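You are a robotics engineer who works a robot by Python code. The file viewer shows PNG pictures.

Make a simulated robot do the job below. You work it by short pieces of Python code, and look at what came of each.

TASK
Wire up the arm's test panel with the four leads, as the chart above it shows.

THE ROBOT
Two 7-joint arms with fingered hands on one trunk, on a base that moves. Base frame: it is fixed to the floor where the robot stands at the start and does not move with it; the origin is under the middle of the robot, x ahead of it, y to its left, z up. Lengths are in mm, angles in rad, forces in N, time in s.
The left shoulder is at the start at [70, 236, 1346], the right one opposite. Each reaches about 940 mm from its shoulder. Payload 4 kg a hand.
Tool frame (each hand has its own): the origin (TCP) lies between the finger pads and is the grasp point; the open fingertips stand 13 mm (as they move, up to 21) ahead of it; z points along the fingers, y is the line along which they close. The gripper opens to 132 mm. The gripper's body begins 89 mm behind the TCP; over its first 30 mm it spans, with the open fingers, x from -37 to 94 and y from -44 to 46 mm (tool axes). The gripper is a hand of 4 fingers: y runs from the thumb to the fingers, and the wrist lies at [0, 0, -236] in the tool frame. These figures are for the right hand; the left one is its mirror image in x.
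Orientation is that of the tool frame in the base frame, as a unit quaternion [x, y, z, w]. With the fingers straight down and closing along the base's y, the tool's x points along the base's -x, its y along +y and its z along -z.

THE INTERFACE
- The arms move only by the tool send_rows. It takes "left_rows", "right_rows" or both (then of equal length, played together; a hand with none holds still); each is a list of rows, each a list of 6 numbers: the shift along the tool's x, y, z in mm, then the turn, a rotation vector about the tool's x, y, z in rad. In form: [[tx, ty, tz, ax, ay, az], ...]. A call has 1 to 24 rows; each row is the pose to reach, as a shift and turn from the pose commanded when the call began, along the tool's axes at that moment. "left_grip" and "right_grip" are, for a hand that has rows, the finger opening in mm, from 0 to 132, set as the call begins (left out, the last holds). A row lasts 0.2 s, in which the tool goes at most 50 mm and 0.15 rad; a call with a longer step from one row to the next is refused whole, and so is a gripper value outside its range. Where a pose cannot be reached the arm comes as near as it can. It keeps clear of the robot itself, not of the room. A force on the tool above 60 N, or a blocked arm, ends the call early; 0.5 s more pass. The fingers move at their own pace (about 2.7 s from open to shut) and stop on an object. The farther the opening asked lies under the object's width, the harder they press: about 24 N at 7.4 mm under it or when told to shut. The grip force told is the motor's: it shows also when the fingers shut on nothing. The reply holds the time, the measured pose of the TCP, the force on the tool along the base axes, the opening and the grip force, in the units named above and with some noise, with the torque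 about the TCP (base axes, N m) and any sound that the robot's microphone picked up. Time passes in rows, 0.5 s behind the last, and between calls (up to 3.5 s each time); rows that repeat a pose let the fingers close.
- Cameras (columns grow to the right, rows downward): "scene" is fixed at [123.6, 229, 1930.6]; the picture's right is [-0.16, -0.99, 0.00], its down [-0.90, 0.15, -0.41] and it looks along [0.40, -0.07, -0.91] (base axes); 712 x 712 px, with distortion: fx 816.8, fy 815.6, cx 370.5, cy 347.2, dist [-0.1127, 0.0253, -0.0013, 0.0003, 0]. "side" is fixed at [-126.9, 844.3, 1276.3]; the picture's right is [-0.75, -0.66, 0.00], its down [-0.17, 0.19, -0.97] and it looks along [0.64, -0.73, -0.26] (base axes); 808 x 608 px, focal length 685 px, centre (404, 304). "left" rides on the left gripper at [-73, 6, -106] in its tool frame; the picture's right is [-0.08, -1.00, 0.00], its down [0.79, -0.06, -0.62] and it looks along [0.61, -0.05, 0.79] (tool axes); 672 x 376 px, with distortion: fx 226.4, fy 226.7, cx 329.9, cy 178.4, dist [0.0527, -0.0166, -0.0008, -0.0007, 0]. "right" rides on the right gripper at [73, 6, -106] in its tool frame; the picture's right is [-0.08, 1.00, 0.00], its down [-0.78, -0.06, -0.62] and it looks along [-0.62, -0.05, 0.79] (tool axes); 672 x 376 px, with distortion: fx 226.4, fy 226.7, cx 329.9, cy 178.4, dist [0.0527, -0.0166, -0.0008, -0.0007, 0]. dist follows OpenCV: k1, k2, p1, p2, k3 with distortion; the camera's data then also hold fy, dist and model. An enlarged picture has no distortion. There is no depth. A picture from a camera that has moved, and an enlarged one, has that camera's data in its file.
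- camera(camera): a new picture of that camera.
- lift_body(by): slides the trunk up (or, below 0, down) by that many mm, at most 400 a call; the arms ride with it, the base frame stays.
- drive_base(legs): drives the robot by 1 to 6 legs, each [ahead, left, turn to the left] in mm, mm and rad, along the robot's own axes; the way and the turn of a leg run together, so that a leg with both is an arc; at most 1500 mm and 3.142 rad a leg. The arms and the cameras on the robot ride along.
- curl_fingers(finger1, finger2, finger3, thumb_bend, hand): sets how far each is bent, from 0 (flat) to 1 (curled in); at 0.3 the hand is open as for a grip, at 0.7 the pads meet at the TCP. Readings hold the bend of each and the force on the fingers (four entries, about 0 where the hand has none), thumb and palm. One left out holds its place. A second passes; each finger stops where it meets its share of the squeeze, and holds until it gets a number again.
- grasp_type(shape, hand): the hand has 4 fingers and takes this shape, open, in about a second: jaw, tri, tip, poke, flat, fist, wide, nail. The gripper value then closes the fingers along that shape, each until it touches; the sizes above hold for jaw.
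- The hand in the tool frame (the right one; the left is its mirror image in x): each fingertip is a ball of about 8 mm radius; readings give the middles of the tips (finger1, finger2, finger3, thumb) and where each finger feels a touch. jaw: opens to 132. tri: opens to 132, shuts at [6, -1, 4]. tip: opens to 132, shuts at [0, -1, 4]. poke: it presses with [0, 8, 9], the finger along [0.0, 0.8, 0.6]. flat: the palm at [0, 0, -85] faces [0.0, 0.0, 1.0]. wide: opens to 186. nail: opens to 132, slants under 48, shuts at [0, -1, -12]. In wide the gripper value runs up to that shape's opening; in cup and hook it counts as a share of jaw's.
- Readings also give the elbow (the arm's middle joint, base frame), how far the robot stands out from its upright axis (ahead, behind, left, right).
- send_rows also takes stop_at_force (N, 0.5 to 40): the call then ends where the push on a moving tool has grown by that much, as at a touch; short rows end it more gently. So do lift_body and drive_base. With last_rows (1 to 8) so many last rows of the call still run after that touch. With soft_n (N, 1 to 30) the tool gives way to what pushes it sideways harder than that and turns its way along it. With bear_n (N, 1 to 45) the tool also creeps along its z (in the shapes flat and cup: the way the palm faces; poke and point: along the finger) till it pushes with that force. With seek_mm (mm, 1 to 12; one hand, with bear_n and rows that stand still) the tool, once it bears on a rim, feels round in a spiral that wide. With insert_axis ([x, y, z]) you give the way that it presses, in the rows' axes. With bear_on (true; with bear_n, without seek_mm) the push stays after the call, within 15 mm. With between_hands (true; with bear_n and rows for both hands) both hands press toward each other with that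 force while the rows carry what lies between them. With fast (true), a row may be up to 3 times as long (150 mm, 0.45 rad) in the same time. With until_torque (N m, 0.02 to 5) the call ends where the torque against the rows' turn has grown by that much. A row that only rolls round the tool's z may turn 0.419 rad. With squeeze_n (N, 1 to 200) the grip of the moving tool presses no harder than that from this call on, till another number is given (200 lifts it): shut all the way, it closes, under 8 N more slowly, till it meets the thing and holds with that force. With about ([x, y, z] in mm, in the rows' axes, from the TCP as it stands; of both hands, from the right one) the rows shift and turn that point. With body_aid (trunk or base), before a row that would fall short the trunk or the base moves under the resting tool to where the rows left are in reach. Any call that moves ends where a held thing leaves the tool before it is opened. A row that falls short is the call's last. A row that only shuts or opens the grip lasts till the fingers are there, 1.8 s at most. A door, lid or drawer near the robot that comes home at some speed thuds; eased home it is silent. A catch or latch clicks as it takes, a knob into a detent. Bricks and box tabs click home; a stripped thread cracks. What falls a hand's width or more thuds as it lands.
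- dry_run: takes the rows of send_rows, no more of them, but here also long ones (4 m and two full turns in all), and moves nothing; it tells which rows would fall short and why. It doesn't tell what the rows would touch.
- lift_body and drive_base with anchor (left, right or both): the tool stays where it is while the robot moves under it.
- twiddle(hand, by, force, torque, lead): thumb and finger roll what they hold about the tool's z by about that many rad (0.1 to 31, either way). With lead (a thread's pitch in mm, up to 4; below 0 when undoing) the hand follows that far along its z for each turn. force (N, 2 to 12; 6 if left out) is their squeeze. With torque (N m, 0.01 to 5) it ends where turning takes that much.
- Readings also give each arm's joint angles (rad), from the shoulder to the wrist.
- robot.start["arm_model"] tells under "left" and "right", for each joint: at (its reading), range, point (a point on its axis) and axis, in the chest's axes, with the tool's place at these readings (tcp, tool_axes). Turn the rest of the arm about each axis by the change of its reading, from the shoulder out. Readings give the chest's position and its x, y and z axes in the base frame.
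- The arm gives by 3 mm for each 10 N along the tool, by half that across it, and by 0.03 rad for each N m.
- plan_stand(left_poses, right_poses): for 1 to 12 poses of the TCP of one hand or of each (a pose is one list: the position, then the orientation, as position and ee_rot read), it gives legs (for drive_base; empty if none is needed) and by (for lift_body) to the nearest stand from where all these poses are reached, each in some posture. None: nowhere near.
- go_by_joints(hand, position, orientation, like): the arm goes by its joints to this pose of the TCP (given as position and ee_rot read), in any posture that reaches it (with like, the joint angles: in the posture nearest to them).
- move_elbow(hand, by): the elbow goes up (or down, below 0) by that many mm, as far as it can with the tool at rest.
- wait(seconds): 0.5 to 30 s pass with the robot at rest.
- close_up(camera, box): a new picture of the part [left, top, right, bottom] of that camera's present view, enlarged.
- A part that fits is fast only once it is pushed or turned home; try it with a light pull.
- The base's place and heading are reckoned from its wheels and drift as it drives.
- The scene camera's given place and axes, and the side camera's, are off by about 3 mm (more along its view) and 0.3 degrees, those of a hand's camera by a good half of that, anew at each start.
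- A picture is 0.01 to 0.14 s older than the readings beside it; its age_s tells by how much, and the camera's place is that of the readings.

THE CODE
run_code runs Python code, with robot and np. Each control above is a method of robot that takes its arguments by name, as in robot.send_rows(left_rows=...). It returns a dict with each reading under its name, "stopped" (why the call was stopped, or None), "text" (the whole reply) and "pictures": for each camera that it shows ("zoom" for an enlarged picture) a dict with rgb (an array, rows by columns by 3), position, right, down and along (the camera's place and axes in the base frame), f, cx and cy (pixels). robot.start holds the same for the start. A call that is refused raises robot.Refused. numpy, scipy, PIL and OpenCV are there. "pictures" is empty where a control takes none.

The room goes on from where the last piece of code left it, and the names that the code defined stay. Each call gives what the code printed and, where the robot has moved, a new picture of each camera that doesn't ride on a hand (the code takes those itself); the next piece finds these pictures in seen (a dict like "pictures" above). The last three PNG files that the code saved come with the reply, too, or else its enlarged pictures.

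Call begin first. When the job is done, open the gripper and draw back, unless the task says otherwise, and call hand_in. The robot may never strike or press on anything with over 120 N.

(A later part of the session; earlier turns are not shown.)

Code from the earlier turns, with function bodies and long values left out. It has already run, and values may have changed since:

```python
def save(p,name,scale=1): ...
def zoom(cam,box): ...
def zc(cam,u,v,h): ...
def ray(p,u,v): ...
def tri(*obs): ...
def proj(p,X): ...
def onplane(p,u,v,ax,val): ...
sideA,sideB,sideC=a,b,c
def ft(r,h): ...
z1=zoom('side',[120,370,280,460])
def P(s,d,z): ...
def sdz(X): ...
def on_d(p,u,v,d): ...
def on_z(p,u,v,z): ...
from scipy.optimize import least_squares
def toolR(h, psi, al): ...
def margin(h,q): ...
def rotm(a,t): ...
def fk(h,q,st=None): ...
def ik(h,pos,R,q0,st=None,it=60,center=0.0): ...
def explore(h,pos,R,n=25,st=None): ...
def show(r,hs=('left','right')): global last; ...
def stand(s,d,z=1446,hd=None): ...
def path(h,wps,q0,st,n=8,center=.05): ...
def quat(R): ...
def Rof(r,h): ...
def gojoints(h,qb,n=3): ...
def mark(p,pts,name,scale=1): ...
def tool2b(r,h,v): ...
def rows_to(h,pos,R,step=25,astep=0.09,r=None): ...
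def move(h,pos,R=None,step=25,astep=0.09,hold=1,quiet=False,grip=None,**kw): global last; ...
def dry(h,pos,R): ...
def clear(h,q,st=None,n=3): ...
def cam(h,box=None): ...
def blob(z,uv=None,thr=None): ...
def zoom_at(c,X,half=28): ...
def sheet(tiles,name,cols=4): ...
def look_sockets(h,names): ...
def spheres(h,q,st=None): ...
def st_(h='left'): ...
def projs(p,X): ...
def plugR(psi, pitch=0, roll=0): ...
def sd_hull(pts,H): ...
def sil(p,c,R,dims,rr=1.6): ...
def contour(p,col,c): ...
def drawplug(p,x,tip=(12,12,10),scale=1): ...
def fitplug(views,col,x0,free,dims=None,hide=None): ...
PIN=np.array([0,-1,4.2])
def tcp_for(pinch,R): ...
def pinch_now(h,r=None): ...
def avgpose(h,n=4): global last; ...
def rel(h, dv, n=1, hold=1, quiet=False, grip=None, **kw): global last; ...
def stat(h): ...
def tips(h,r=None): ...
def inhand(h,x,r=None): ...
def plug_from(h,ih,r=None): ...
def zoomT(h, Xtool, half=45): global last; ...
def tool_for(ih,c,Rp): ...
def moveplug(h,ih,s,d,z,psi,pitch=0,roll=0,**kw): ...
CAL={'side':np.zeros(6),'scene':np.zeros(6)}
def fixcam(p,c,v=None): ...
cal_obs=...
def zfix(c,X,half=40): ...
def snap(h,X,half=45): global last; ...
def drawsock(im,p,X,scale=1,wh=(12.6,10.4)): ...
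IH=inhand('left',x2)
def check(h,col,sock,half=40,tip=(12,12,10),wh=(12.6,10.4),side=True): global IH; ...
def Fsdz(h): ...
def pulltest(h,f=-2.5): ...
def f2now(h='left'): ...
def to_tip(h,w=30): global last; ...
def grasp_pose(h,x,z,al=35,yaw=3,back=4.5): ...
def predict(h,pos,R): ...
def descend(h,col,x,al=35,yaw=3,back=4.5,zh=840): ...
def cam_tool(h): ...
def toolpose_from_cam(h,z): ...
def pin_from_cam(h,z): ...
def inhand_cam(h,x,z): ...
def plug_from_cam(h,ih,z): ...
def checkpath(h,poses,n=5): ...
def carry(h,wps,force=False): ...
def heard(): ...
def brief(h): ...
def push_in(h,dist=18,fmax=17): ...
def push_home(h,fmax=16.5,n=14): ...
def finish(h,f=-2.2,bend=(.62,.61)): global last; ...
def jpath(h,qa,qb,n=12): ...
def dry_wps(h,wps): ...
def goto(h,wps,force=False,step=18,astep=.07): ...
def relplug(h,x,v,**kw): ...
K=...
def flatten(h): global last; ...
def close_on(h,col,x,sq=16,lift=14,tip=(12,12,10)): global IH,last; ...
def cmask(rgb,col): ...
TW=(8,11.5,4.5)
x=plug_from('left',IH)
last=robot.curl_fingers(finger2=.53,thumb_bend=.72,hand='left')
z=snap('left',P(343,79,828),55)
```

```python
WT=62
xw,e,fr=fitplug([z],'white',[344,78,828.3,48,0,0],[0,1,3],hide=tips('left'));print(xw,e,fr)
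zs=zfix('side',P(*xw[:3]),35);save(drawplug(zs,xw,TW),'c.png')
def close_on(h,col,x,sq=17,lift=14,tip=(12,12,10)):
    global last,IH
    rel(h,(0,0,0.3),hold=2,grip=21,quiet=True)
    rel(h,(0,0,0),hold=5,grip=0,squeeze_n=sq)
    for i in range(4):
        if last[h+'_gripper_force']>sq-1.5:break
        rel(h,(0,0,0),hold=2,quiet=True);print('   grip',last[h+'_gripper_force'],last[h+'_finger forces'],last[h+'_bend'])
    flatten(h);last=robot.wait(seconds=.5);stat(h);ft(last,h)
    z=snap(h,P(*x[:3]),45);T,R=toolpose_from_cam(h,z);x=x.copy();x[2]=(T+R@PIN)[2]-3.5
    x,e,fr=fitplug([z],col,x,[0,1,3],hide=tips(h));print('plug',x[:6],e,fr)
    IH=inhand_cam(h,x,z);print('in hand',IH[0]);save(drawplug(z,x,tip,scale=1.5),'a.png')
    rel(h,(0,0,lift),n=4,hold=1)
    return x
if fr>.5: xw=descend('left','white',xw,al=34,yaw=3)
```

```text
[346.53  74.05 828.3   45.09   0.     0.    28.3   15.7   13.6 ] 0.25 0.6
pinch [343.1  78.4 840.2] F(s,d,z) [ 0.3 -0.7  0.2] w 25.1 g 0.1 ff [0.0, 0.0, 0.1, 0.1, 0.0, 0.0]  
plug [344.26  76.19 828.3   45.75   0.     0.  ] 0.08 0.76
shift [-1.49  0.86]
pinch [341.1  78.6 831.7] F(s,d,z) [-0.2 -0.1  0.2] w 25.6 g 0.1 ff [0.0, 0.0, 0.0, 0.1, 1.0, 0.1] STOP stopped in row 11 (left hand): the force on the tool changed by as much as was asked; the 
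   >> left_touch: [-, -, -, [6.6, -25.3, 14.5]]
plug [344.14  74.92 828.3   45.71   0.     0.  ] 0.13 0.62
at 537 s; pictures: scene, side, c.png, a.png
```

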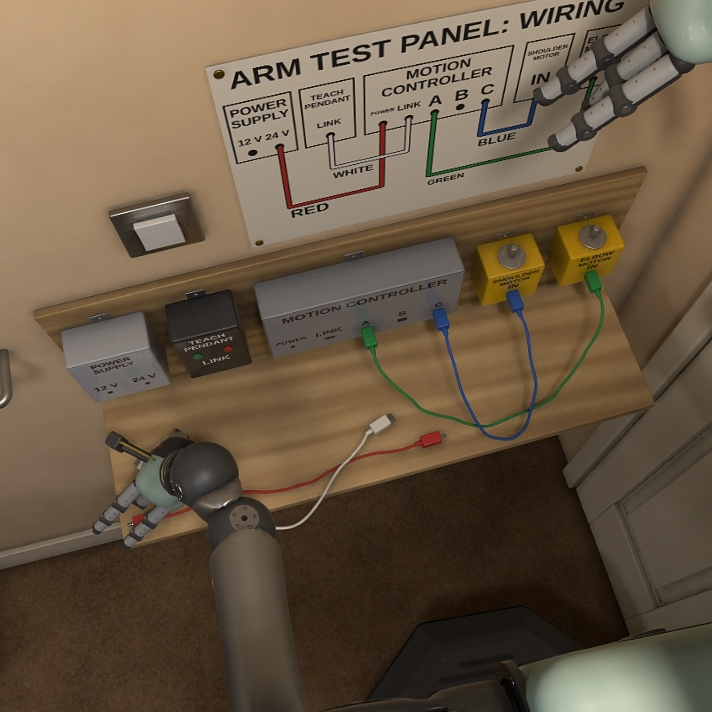

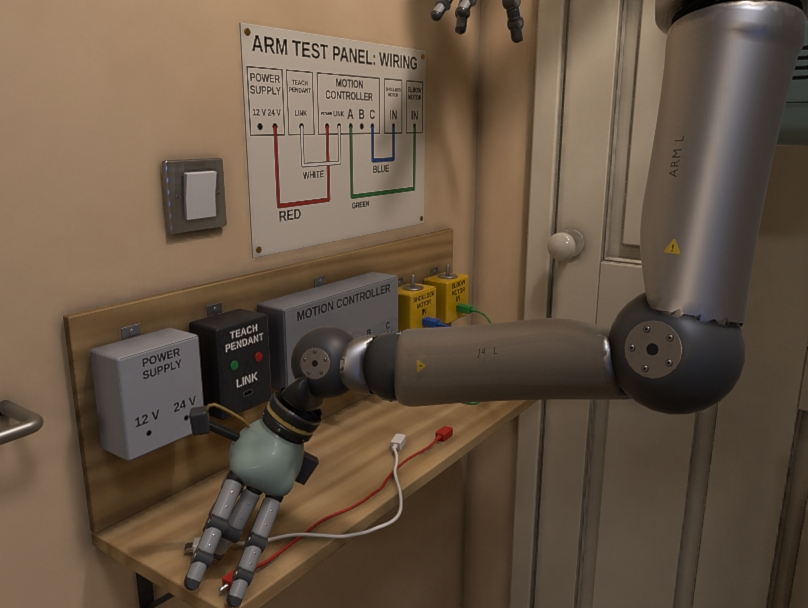

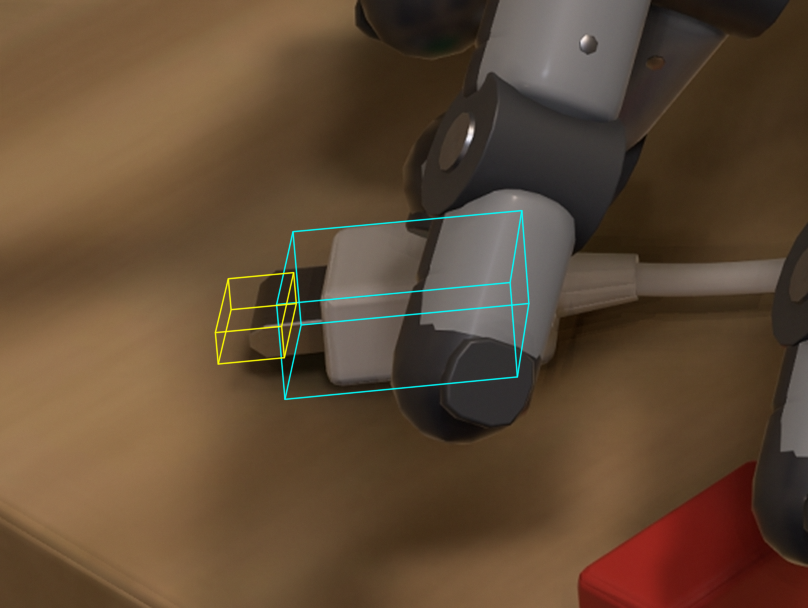

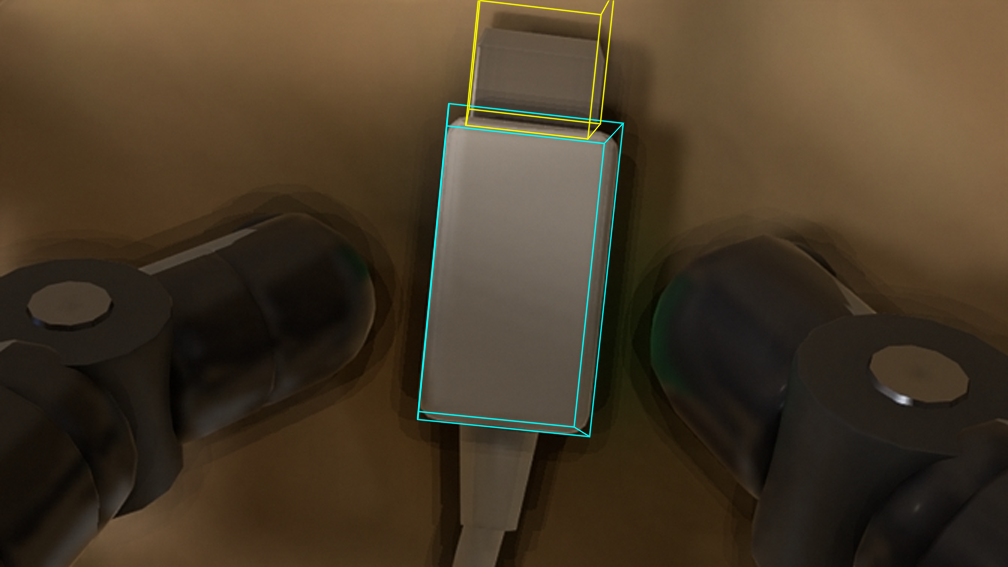

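```python
xw=close_on('left','white',xw,sq=17,lift=25,tip=TW)
cal_obs['side']+=[(z1,(335,318),P(302.5,1.8,945.7)),(z1,(146,395),P(352.3,1.8,945.7)),(sideC,(134,367.5),P(107.1,1.8,945.7))]
cal_obs['side'][:4]=[(sideC,(278.5,310),P(57,1.8,945.7)),(sideC,(410.5,255.5),P(7.1,1.9,945.7)),(sideC,(533.5,205.5),P(-42.9,2,945.7)),(sideC,(647.5,159.5),P(-92.9,2,945.7))]
c='side'
def res(v): return np.concatenate([(proj(fixcam(p,c,v),X)-uv)*np.linalg.norm(X-p['position'])/p['f']/.4 for p,uv,X in cal_obs[c]]+[v[:3]/8,v[3:]/6])
s=least_squares(res,np.zeros(6));CAL[c]=s.x;print(c,s.x,(s.fun[:-6]*.4).round(1))
print('TP',on_d(fixcam(z1,'side'),646,192,1.8))
save(cam('left'),'b.png',1.5)
```

```text
pinch [341.7  79.1 831.7] F(s,d,z) [1.4 1.  3.1] w 11.2 g 17.1 ff [0.1, 15.5, 3.7, 0.0, 15.5, 0.0]  
   >> left_touch: [-, [-0.2, 7.9, 4.7], [27.4, 90.8, 0.8], [-0.4, -7.2, 3.3]]
pinch [340.   77.9 832. ] F(s,d,z) [0.8 0.4 0.8] w 99.8 g 16.5 ff [0.0, 15.9, 0.1, 0.1, 16.4, 0.1]  
   >> left_touch: [-, [0.0, 8.2, 5.3], -, [0.6, -8.0, 4.3]]
fingers [[-23.7, 97.5, -8.3], [1.1, 13.1, 4.7], [22.7, 104.7, -13.1], [0.2, -15.4, 3.7]] [0.05, 0.67, 0.0, 0.66] 99.8 [0.0, 15.9, 0.1, 0.1, 16.4, 0.1]
plug [343.77  75.09 828.29  44.28   0.     0.  ] 0.54 0.48
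in hand [-2.07 -1.04  9.81]
pinch [342.1  78.2 857.7] F(s,d,z) [-0.7  0.9 -0.1] w 100.0 g 16.0 ff [0.1, 15.9, 0.0, 0.0, 15.8, 0.0]  
   >> left_touch: [-, [-0.5, 7.6, 5.1], -, [0.1, -8.4, 2.6]]
side [ 1.03  0.88  5.05 -4.66  4.55  5.06] [-0.1 -0.2 -0.  -0.  -0.1  0.  -0.1 -0.1 -0.1  0.2 -0.   0.   0.3  0.  -0.1  0.1  0.2 -0.   0.1 -0. ]
TP [207.38   1.8  945.66]
at 543 s; pictures: scene, side, a.png, b.png
```

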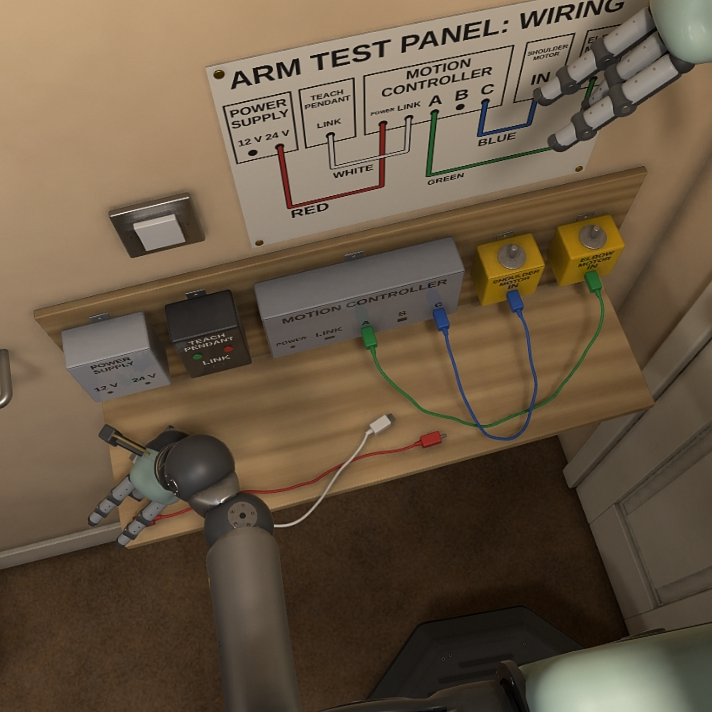

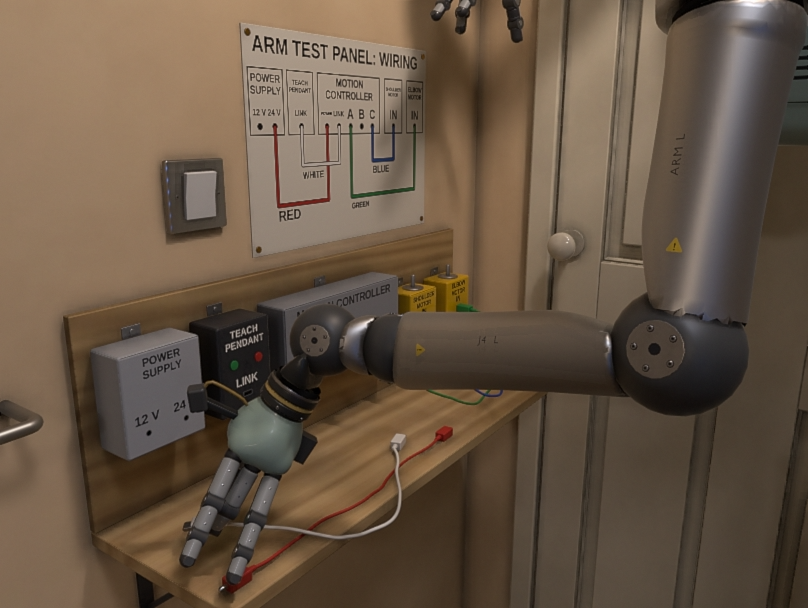

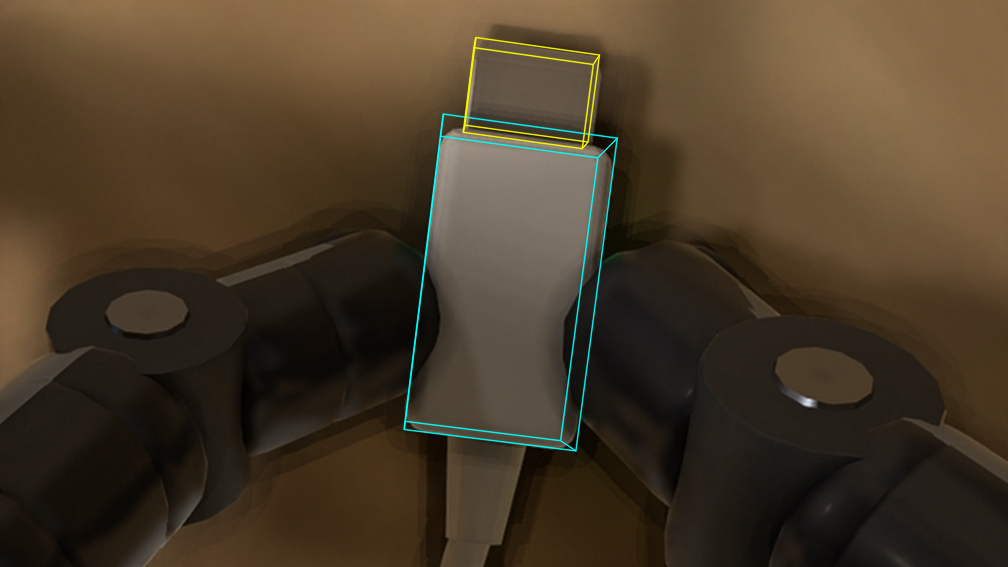

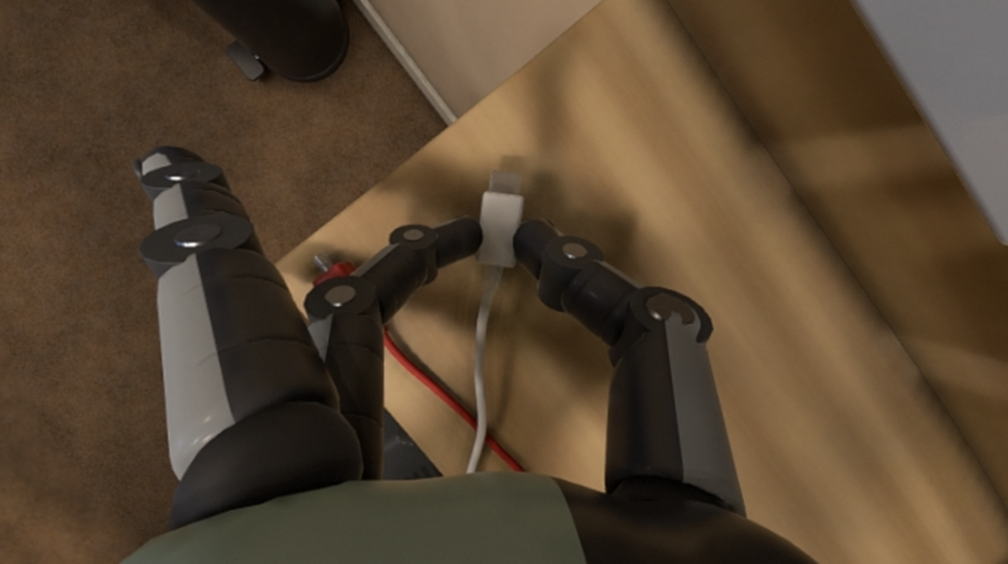

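```python
import inspect
print(IH)
print(plug_from('left',IH))
```

```text
(array([-2.07, -1.04,  9.81]), array([[-0.83, -0.06, -0.56],
       [-0.06,  1.  , -0.01],
       [ 0.56,  0.03, -0.83]]))
[345.67  74.89 854.21  44.29  -0.08   0.05]
at 543 s; pictures: none, as the robot has not moved
```

```python
last=robot.wait(seconds=.5);stat('left')
save(cam('left'),'a.png',1.5)
save(zfix('scene',P(180,90,850),170),'b.png')
save(zfix('side',P(200,60,900),130),'c.png')
```

```text
pinch [341.9  78.3 857.7] F(s,d,z) [0.  0.2 0. ] w 100.0 g 15.6 ff [0.0, 15.8, 0.0, 0.0, 15.9, 0.0]  
   >> left_touch: [-, [0.1, 8.1, 5.0], -, [0.0, -7.1, 2.9]]
at 544 s; pictures: scene, side, a.png, b.png, c.png
```

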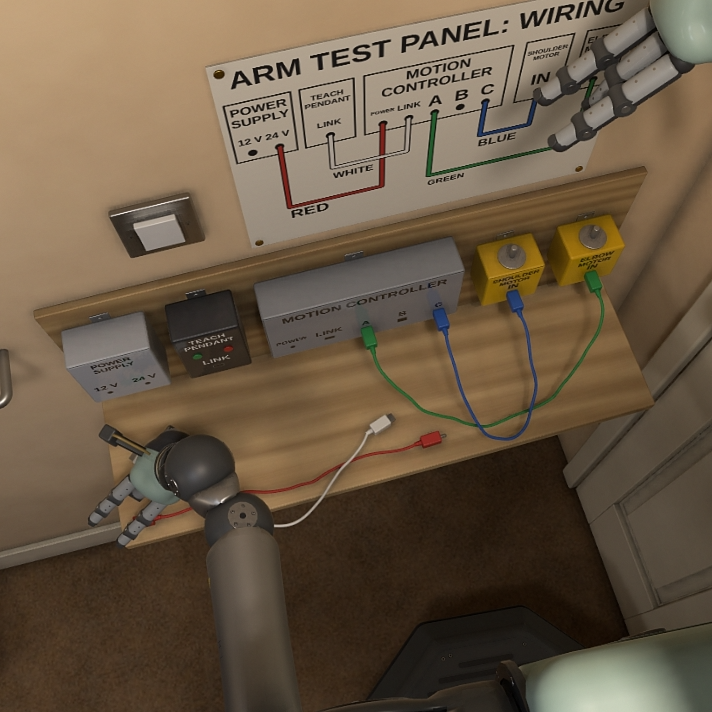

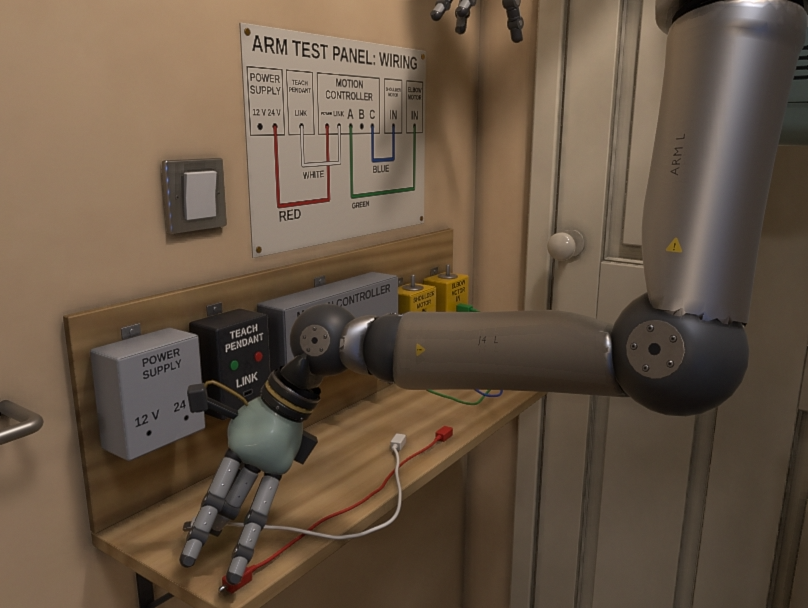

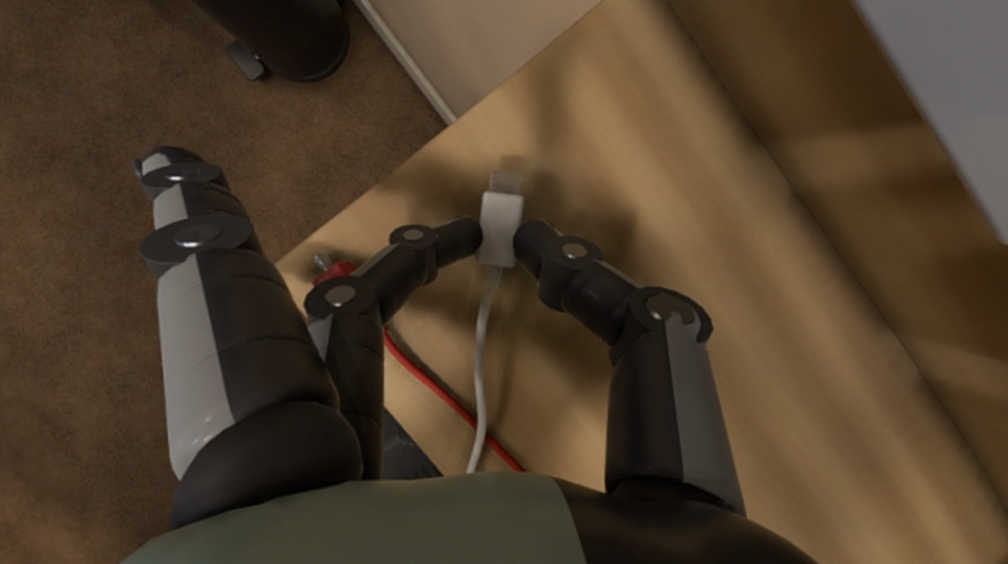

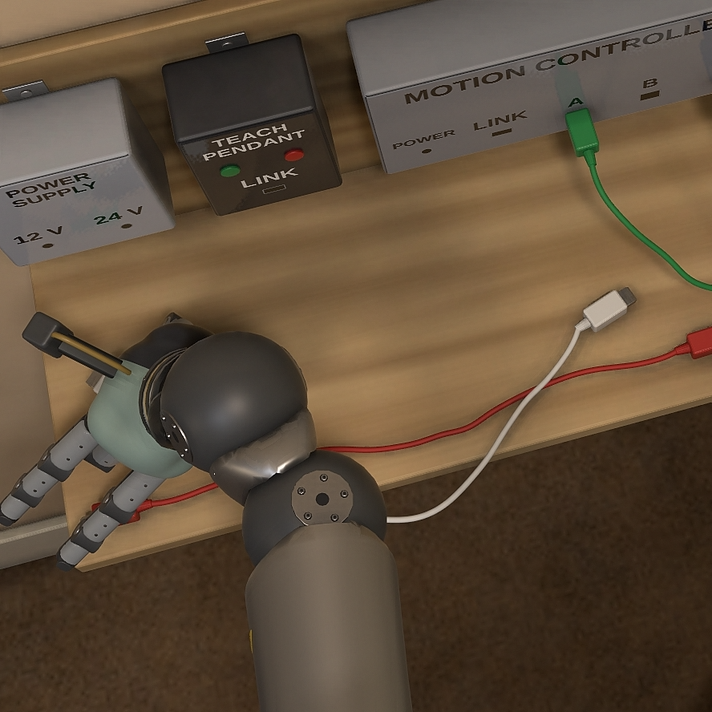

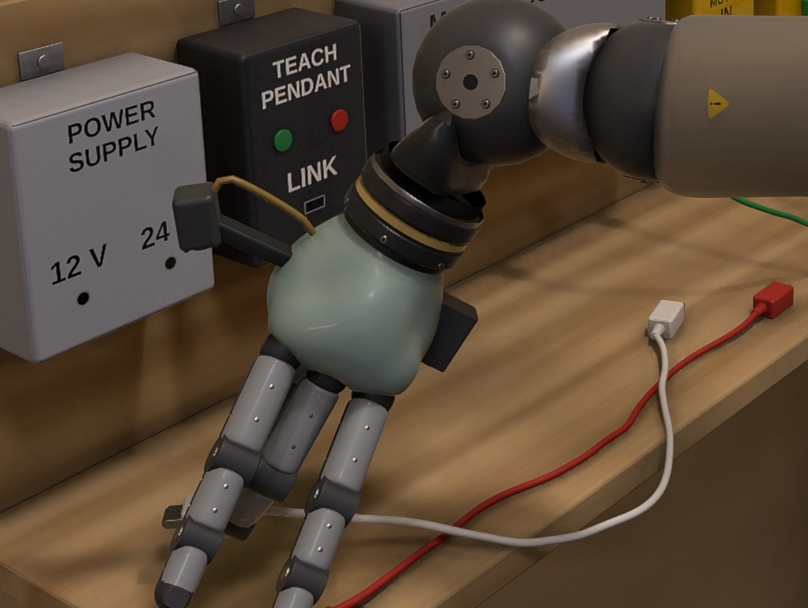

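```python
carry('left',[(320,62,930,20),(207.4,50,946,0)])
z,x2=check('left','white',K('TP'),50,tip=TW,wh=(12.6,5.5))
```

```text
path [318.  69. 937.] (44, 'spare', 'shelf') ikerr 0.0 margin 0.51
  path [208.  57. 953.] (43, 'spare', 'PS') ikerr 0.0 margin 0.41
plug [319.7  61.3 929.5  20.1   0.1   0.1] q [-0.194, 0.113, 0.386, 1.888, -0.159, -1.154, 1.951] [(55, 'cam', 'PS'), (83, 'palm', 'PS')] ff [0.1, 15.7, 0.0, 0.0, 15.7, 0.0]
plug [206.6  49.9 944.8   0.   -0.3  -0.2] q [-0.164, 0.003, 0.356, 1.967, -0.442, -1.194, 1.874] [(44, 'spare', 'PS'), (53, 'cam', 'TP')] ff [0.0, 15.6, 0.0, 0.1, 15.8, 0.1]
pred [206.57  49.8  944.79   0.07  -0.25  -0.1 ] 
fit  [206.58  50.3  944.79   0.44  -0.25  -0.1 ] 0.07 0.82
at 549 s; pictures: scene, side, a.png, c.png, b.png
```

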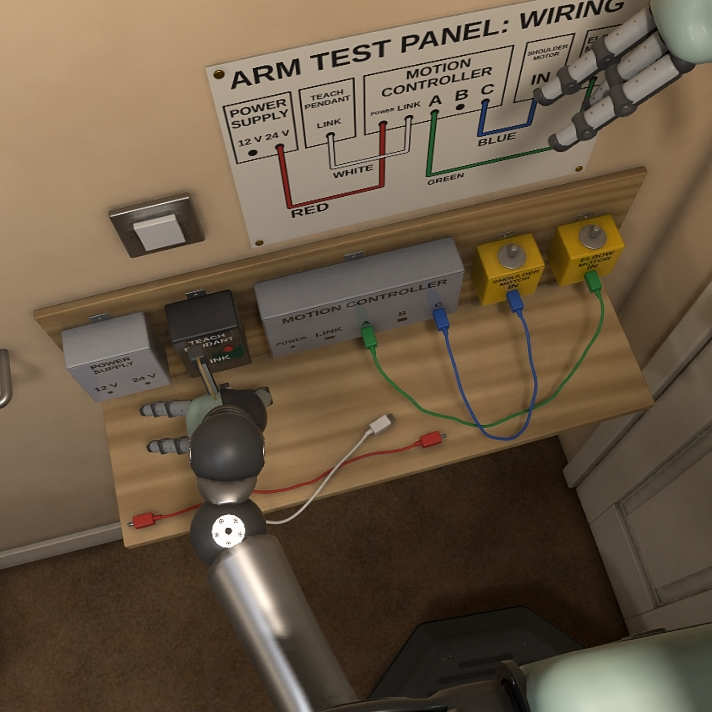

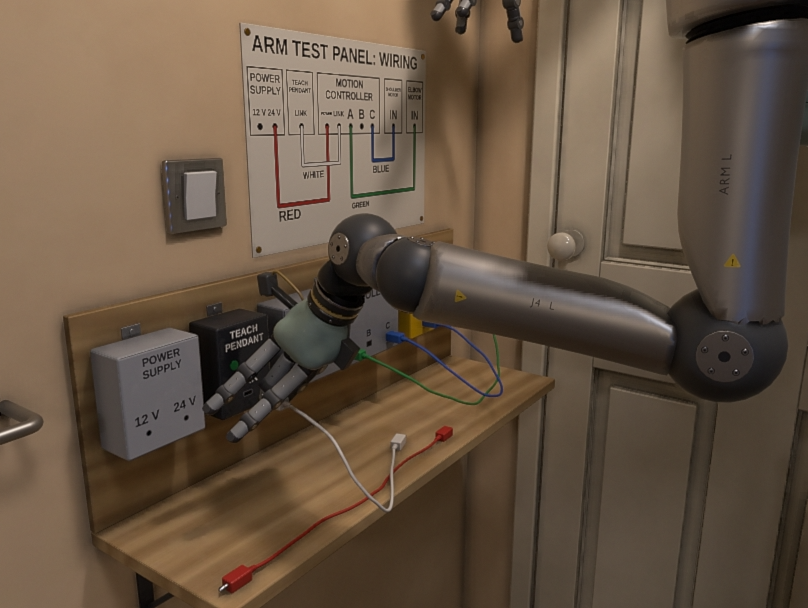

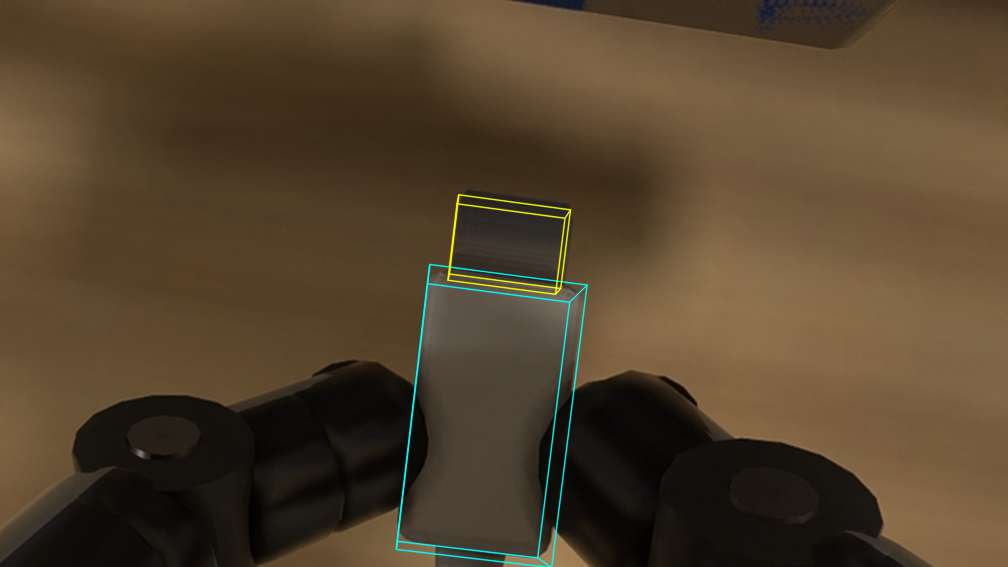

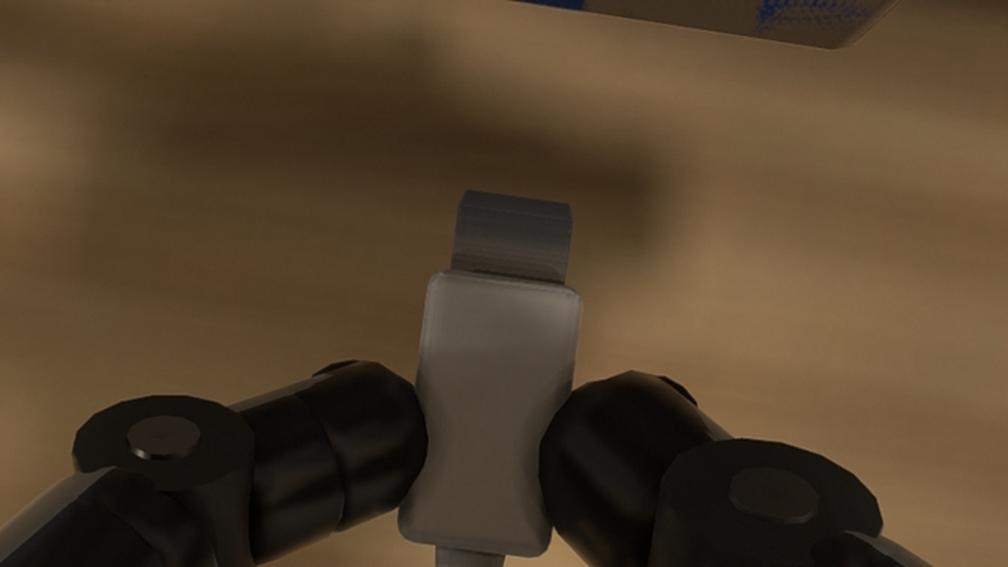

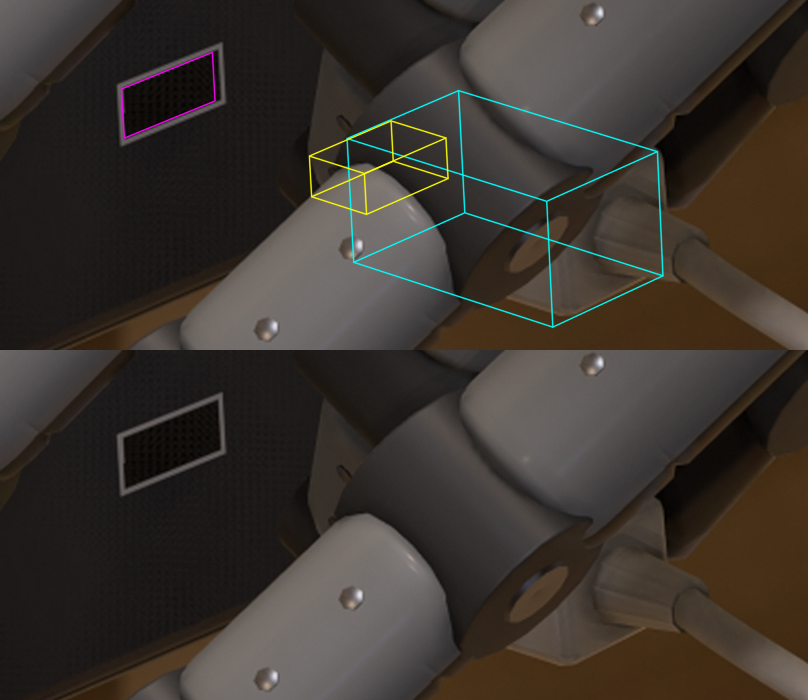

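```python
carry('left',[(207.6,29.5,946,0)])
z,x2=check('left','white',K('TP'),50,tip=TW,wh=(12.6,5.5))
```

```text
path [208.  37. 953.] (24, 'spare', 'PS') ikerr 0.0 margin 0.43
plug [207.1  29.9 946.6   0.    0.2   0.1] q [-0.12, 0.031, 0.33, 1.92, -0.405, -1.187, 1.866] [(24, 'spare', 'PS'), (42, 'cam', 'TP')] ff [0.0, 15.6, 0.1, 0.0, 15.7, 0.1]
pred [207.32  29.65 946.35   0.02   0.23   0.14] 
fit  [207.68  31.96 946.35   2.03   0.23   0.14] 0.14 0.64
at 551 s; pictures: scene, side, a.png, c.png, b.png
```

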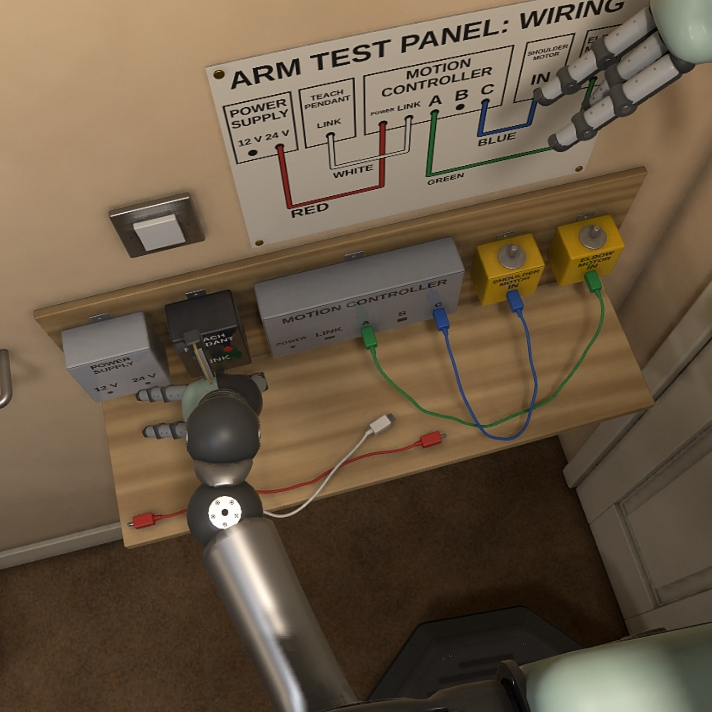

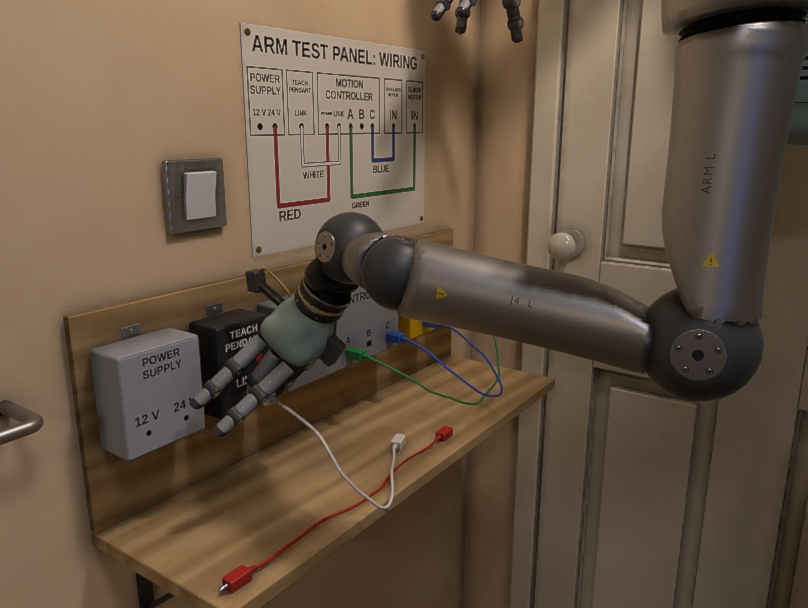

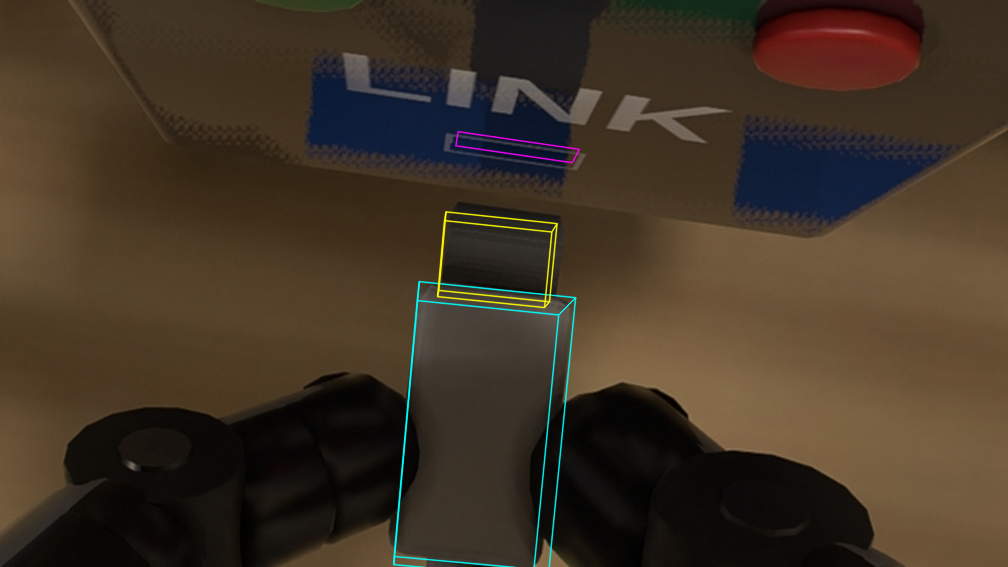

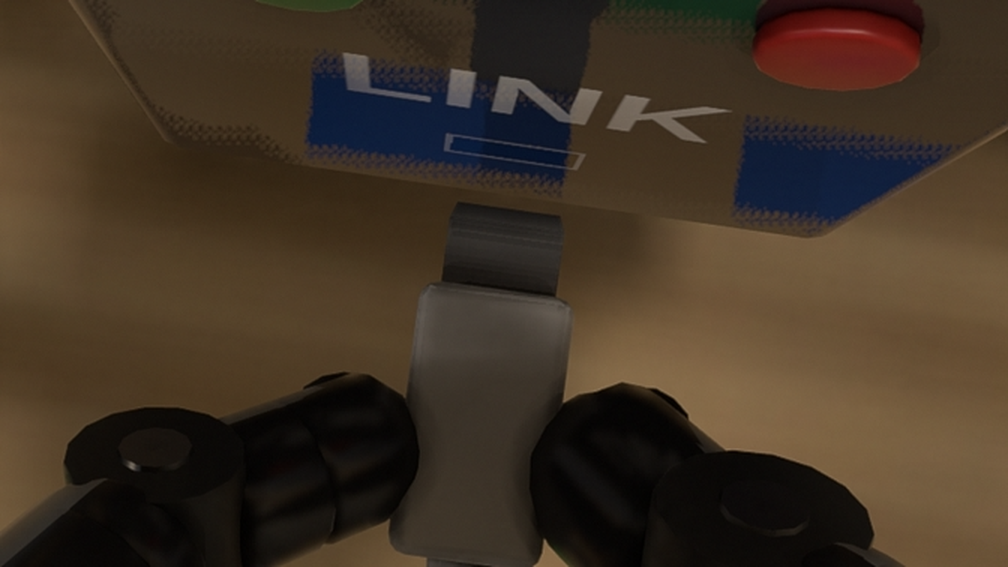

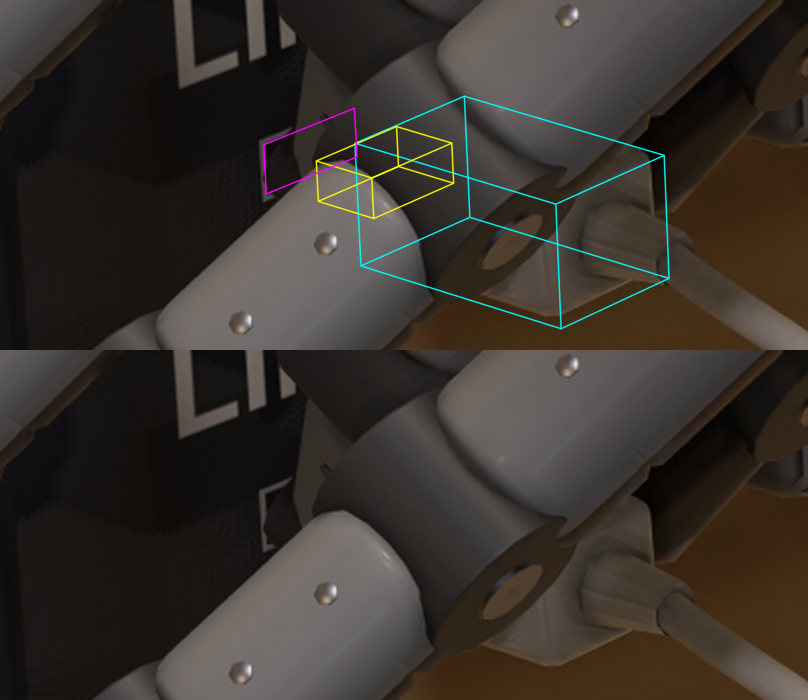

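```python
rel('left',(0.2,0,0),n=1,hold=1,quiet=True)
push_in('left',15)
print(plug_from('left',IH))
z,x2=check('left','white',K('TP'),50,tip=TW,wh=(12.6,5.5),side=False)
```

```text
plug [207.8  21.1 947.4] F [ 0.2  1.3 -2. ] ff [0.1, 16.8, 0.0, 0.0, 16.4] [] STOP
[207.8   21.14 947.35   0.02   0.23   0.14]
pred [207.7   21.16 947.45   0.02   0.23   0.14] 
fit  [207.5   21.08 947.45   4.35   0.23   0.14] 0.22 0.6
at 555 s; pictures: scene, side, a.png, c.png
```

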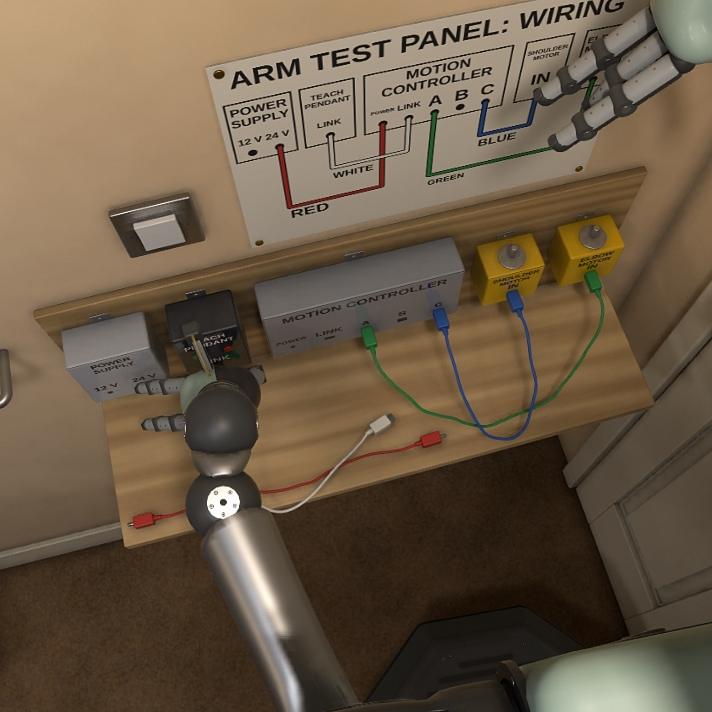

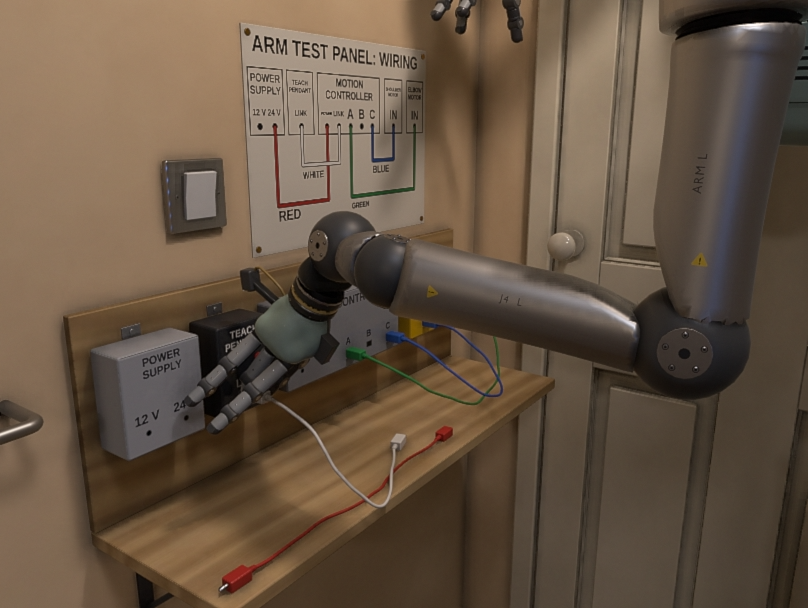

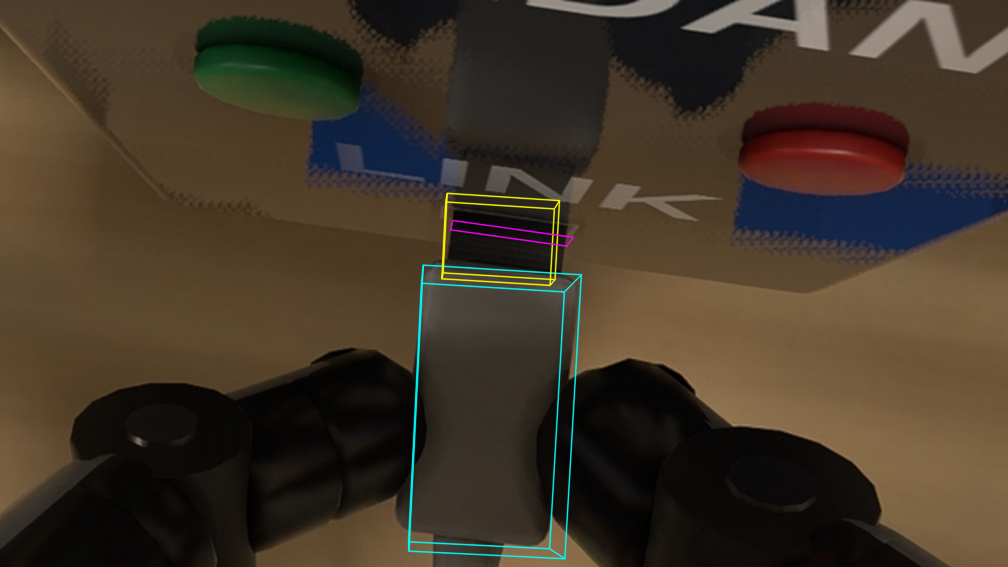

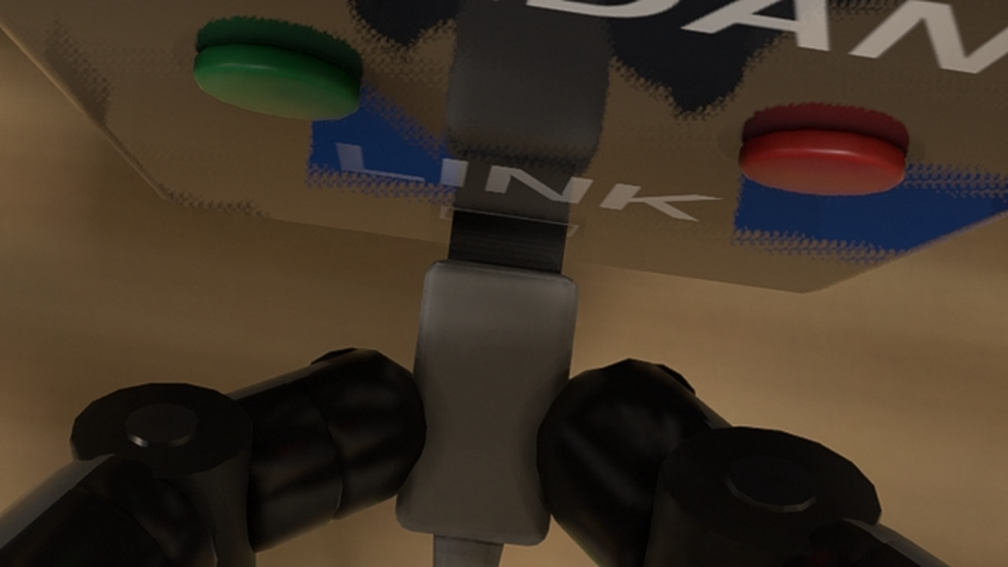

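```python
rel('left',(0,0,-0.6),n=1,hold=2,quiet=True);brief('left')
ok=push_home('left');print(ok)
z,x2=check('left','white',K('TP'),50,tip=TW,wh=(12.6,5.5),side=False)
```

```text
plug [208.   21.  947.4] F [-1.1  2.9 -0.9] ff [0.1, 16.7, 0.1, 0.0, 17.0] [] 
  plug [207.9  20.8 947.2] F [ 0.3  4.6 -0.3] ff [0.0, 16.8, 0.1, 0.0, 16.9] [] 
  plug [207.9  20.7 947.2] F [-0.5  4.7  0.7] ff [0.0, 16.9, 0.1, 0.0, 16.9] [] 
  plug [207.6  19.6 944.9] F [0.3 8.5 1.6] ff [0.1, 17.3, 0.0, 0.0, 17.3] [] 
  plug [207.7  19.8 946.5] F [0.3 8.4 2.3] ff [0.0, 17.7, 0.0, 0.1, 17.4] [] 
  plug [207.5  19.5 946.1] F [1.2 9.3 1.9] ff [0.0, 17.8, 0.1, 0.0, 17.4] [] 
  plug [207.6  18.6 946. ] F [ 0.4 12.6  1.8] ff [0.0, 17.9, 0.1, 0.0, 18.0] [] 
  plug [207.9  18.3 947.2] F [-1.  13.1  1.6] ff [0.0, 17.9, 0.1, 0.0, 18.6] [] 
  plug [207.7  15.6 945.9] F [-0.8 10.9  1.6] ff [0.0, 17.9, 0.0, 0.0, 18.2] [] 
  plug [207.5  15.2 946.2] F [-0.2  9.1  1.6] ff [0.0, 17.9, 0.0, 0.1, 17.5] ['heard: snap'] 
  plug [207.8  14.2 945.5] F [0.5 8.9 1. ] ff [0.0, 18.0, 0.1, 0.0, 17.1] [] 
  plug [207.8  13.9 945.1] F [-0.1 11.8  1.7] ff [0.0, 18.0, 0.0, 0.0, 18.1] [] 
True
pred [207.82  13.93 945.12  -0.06  -0.02   0.29] 
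fit  [210.78  18.24 945.12  -9.66  -0.02   0.29] 0.43 0.49
at 564 s; pictures: scene, side, a.png, c.png
```

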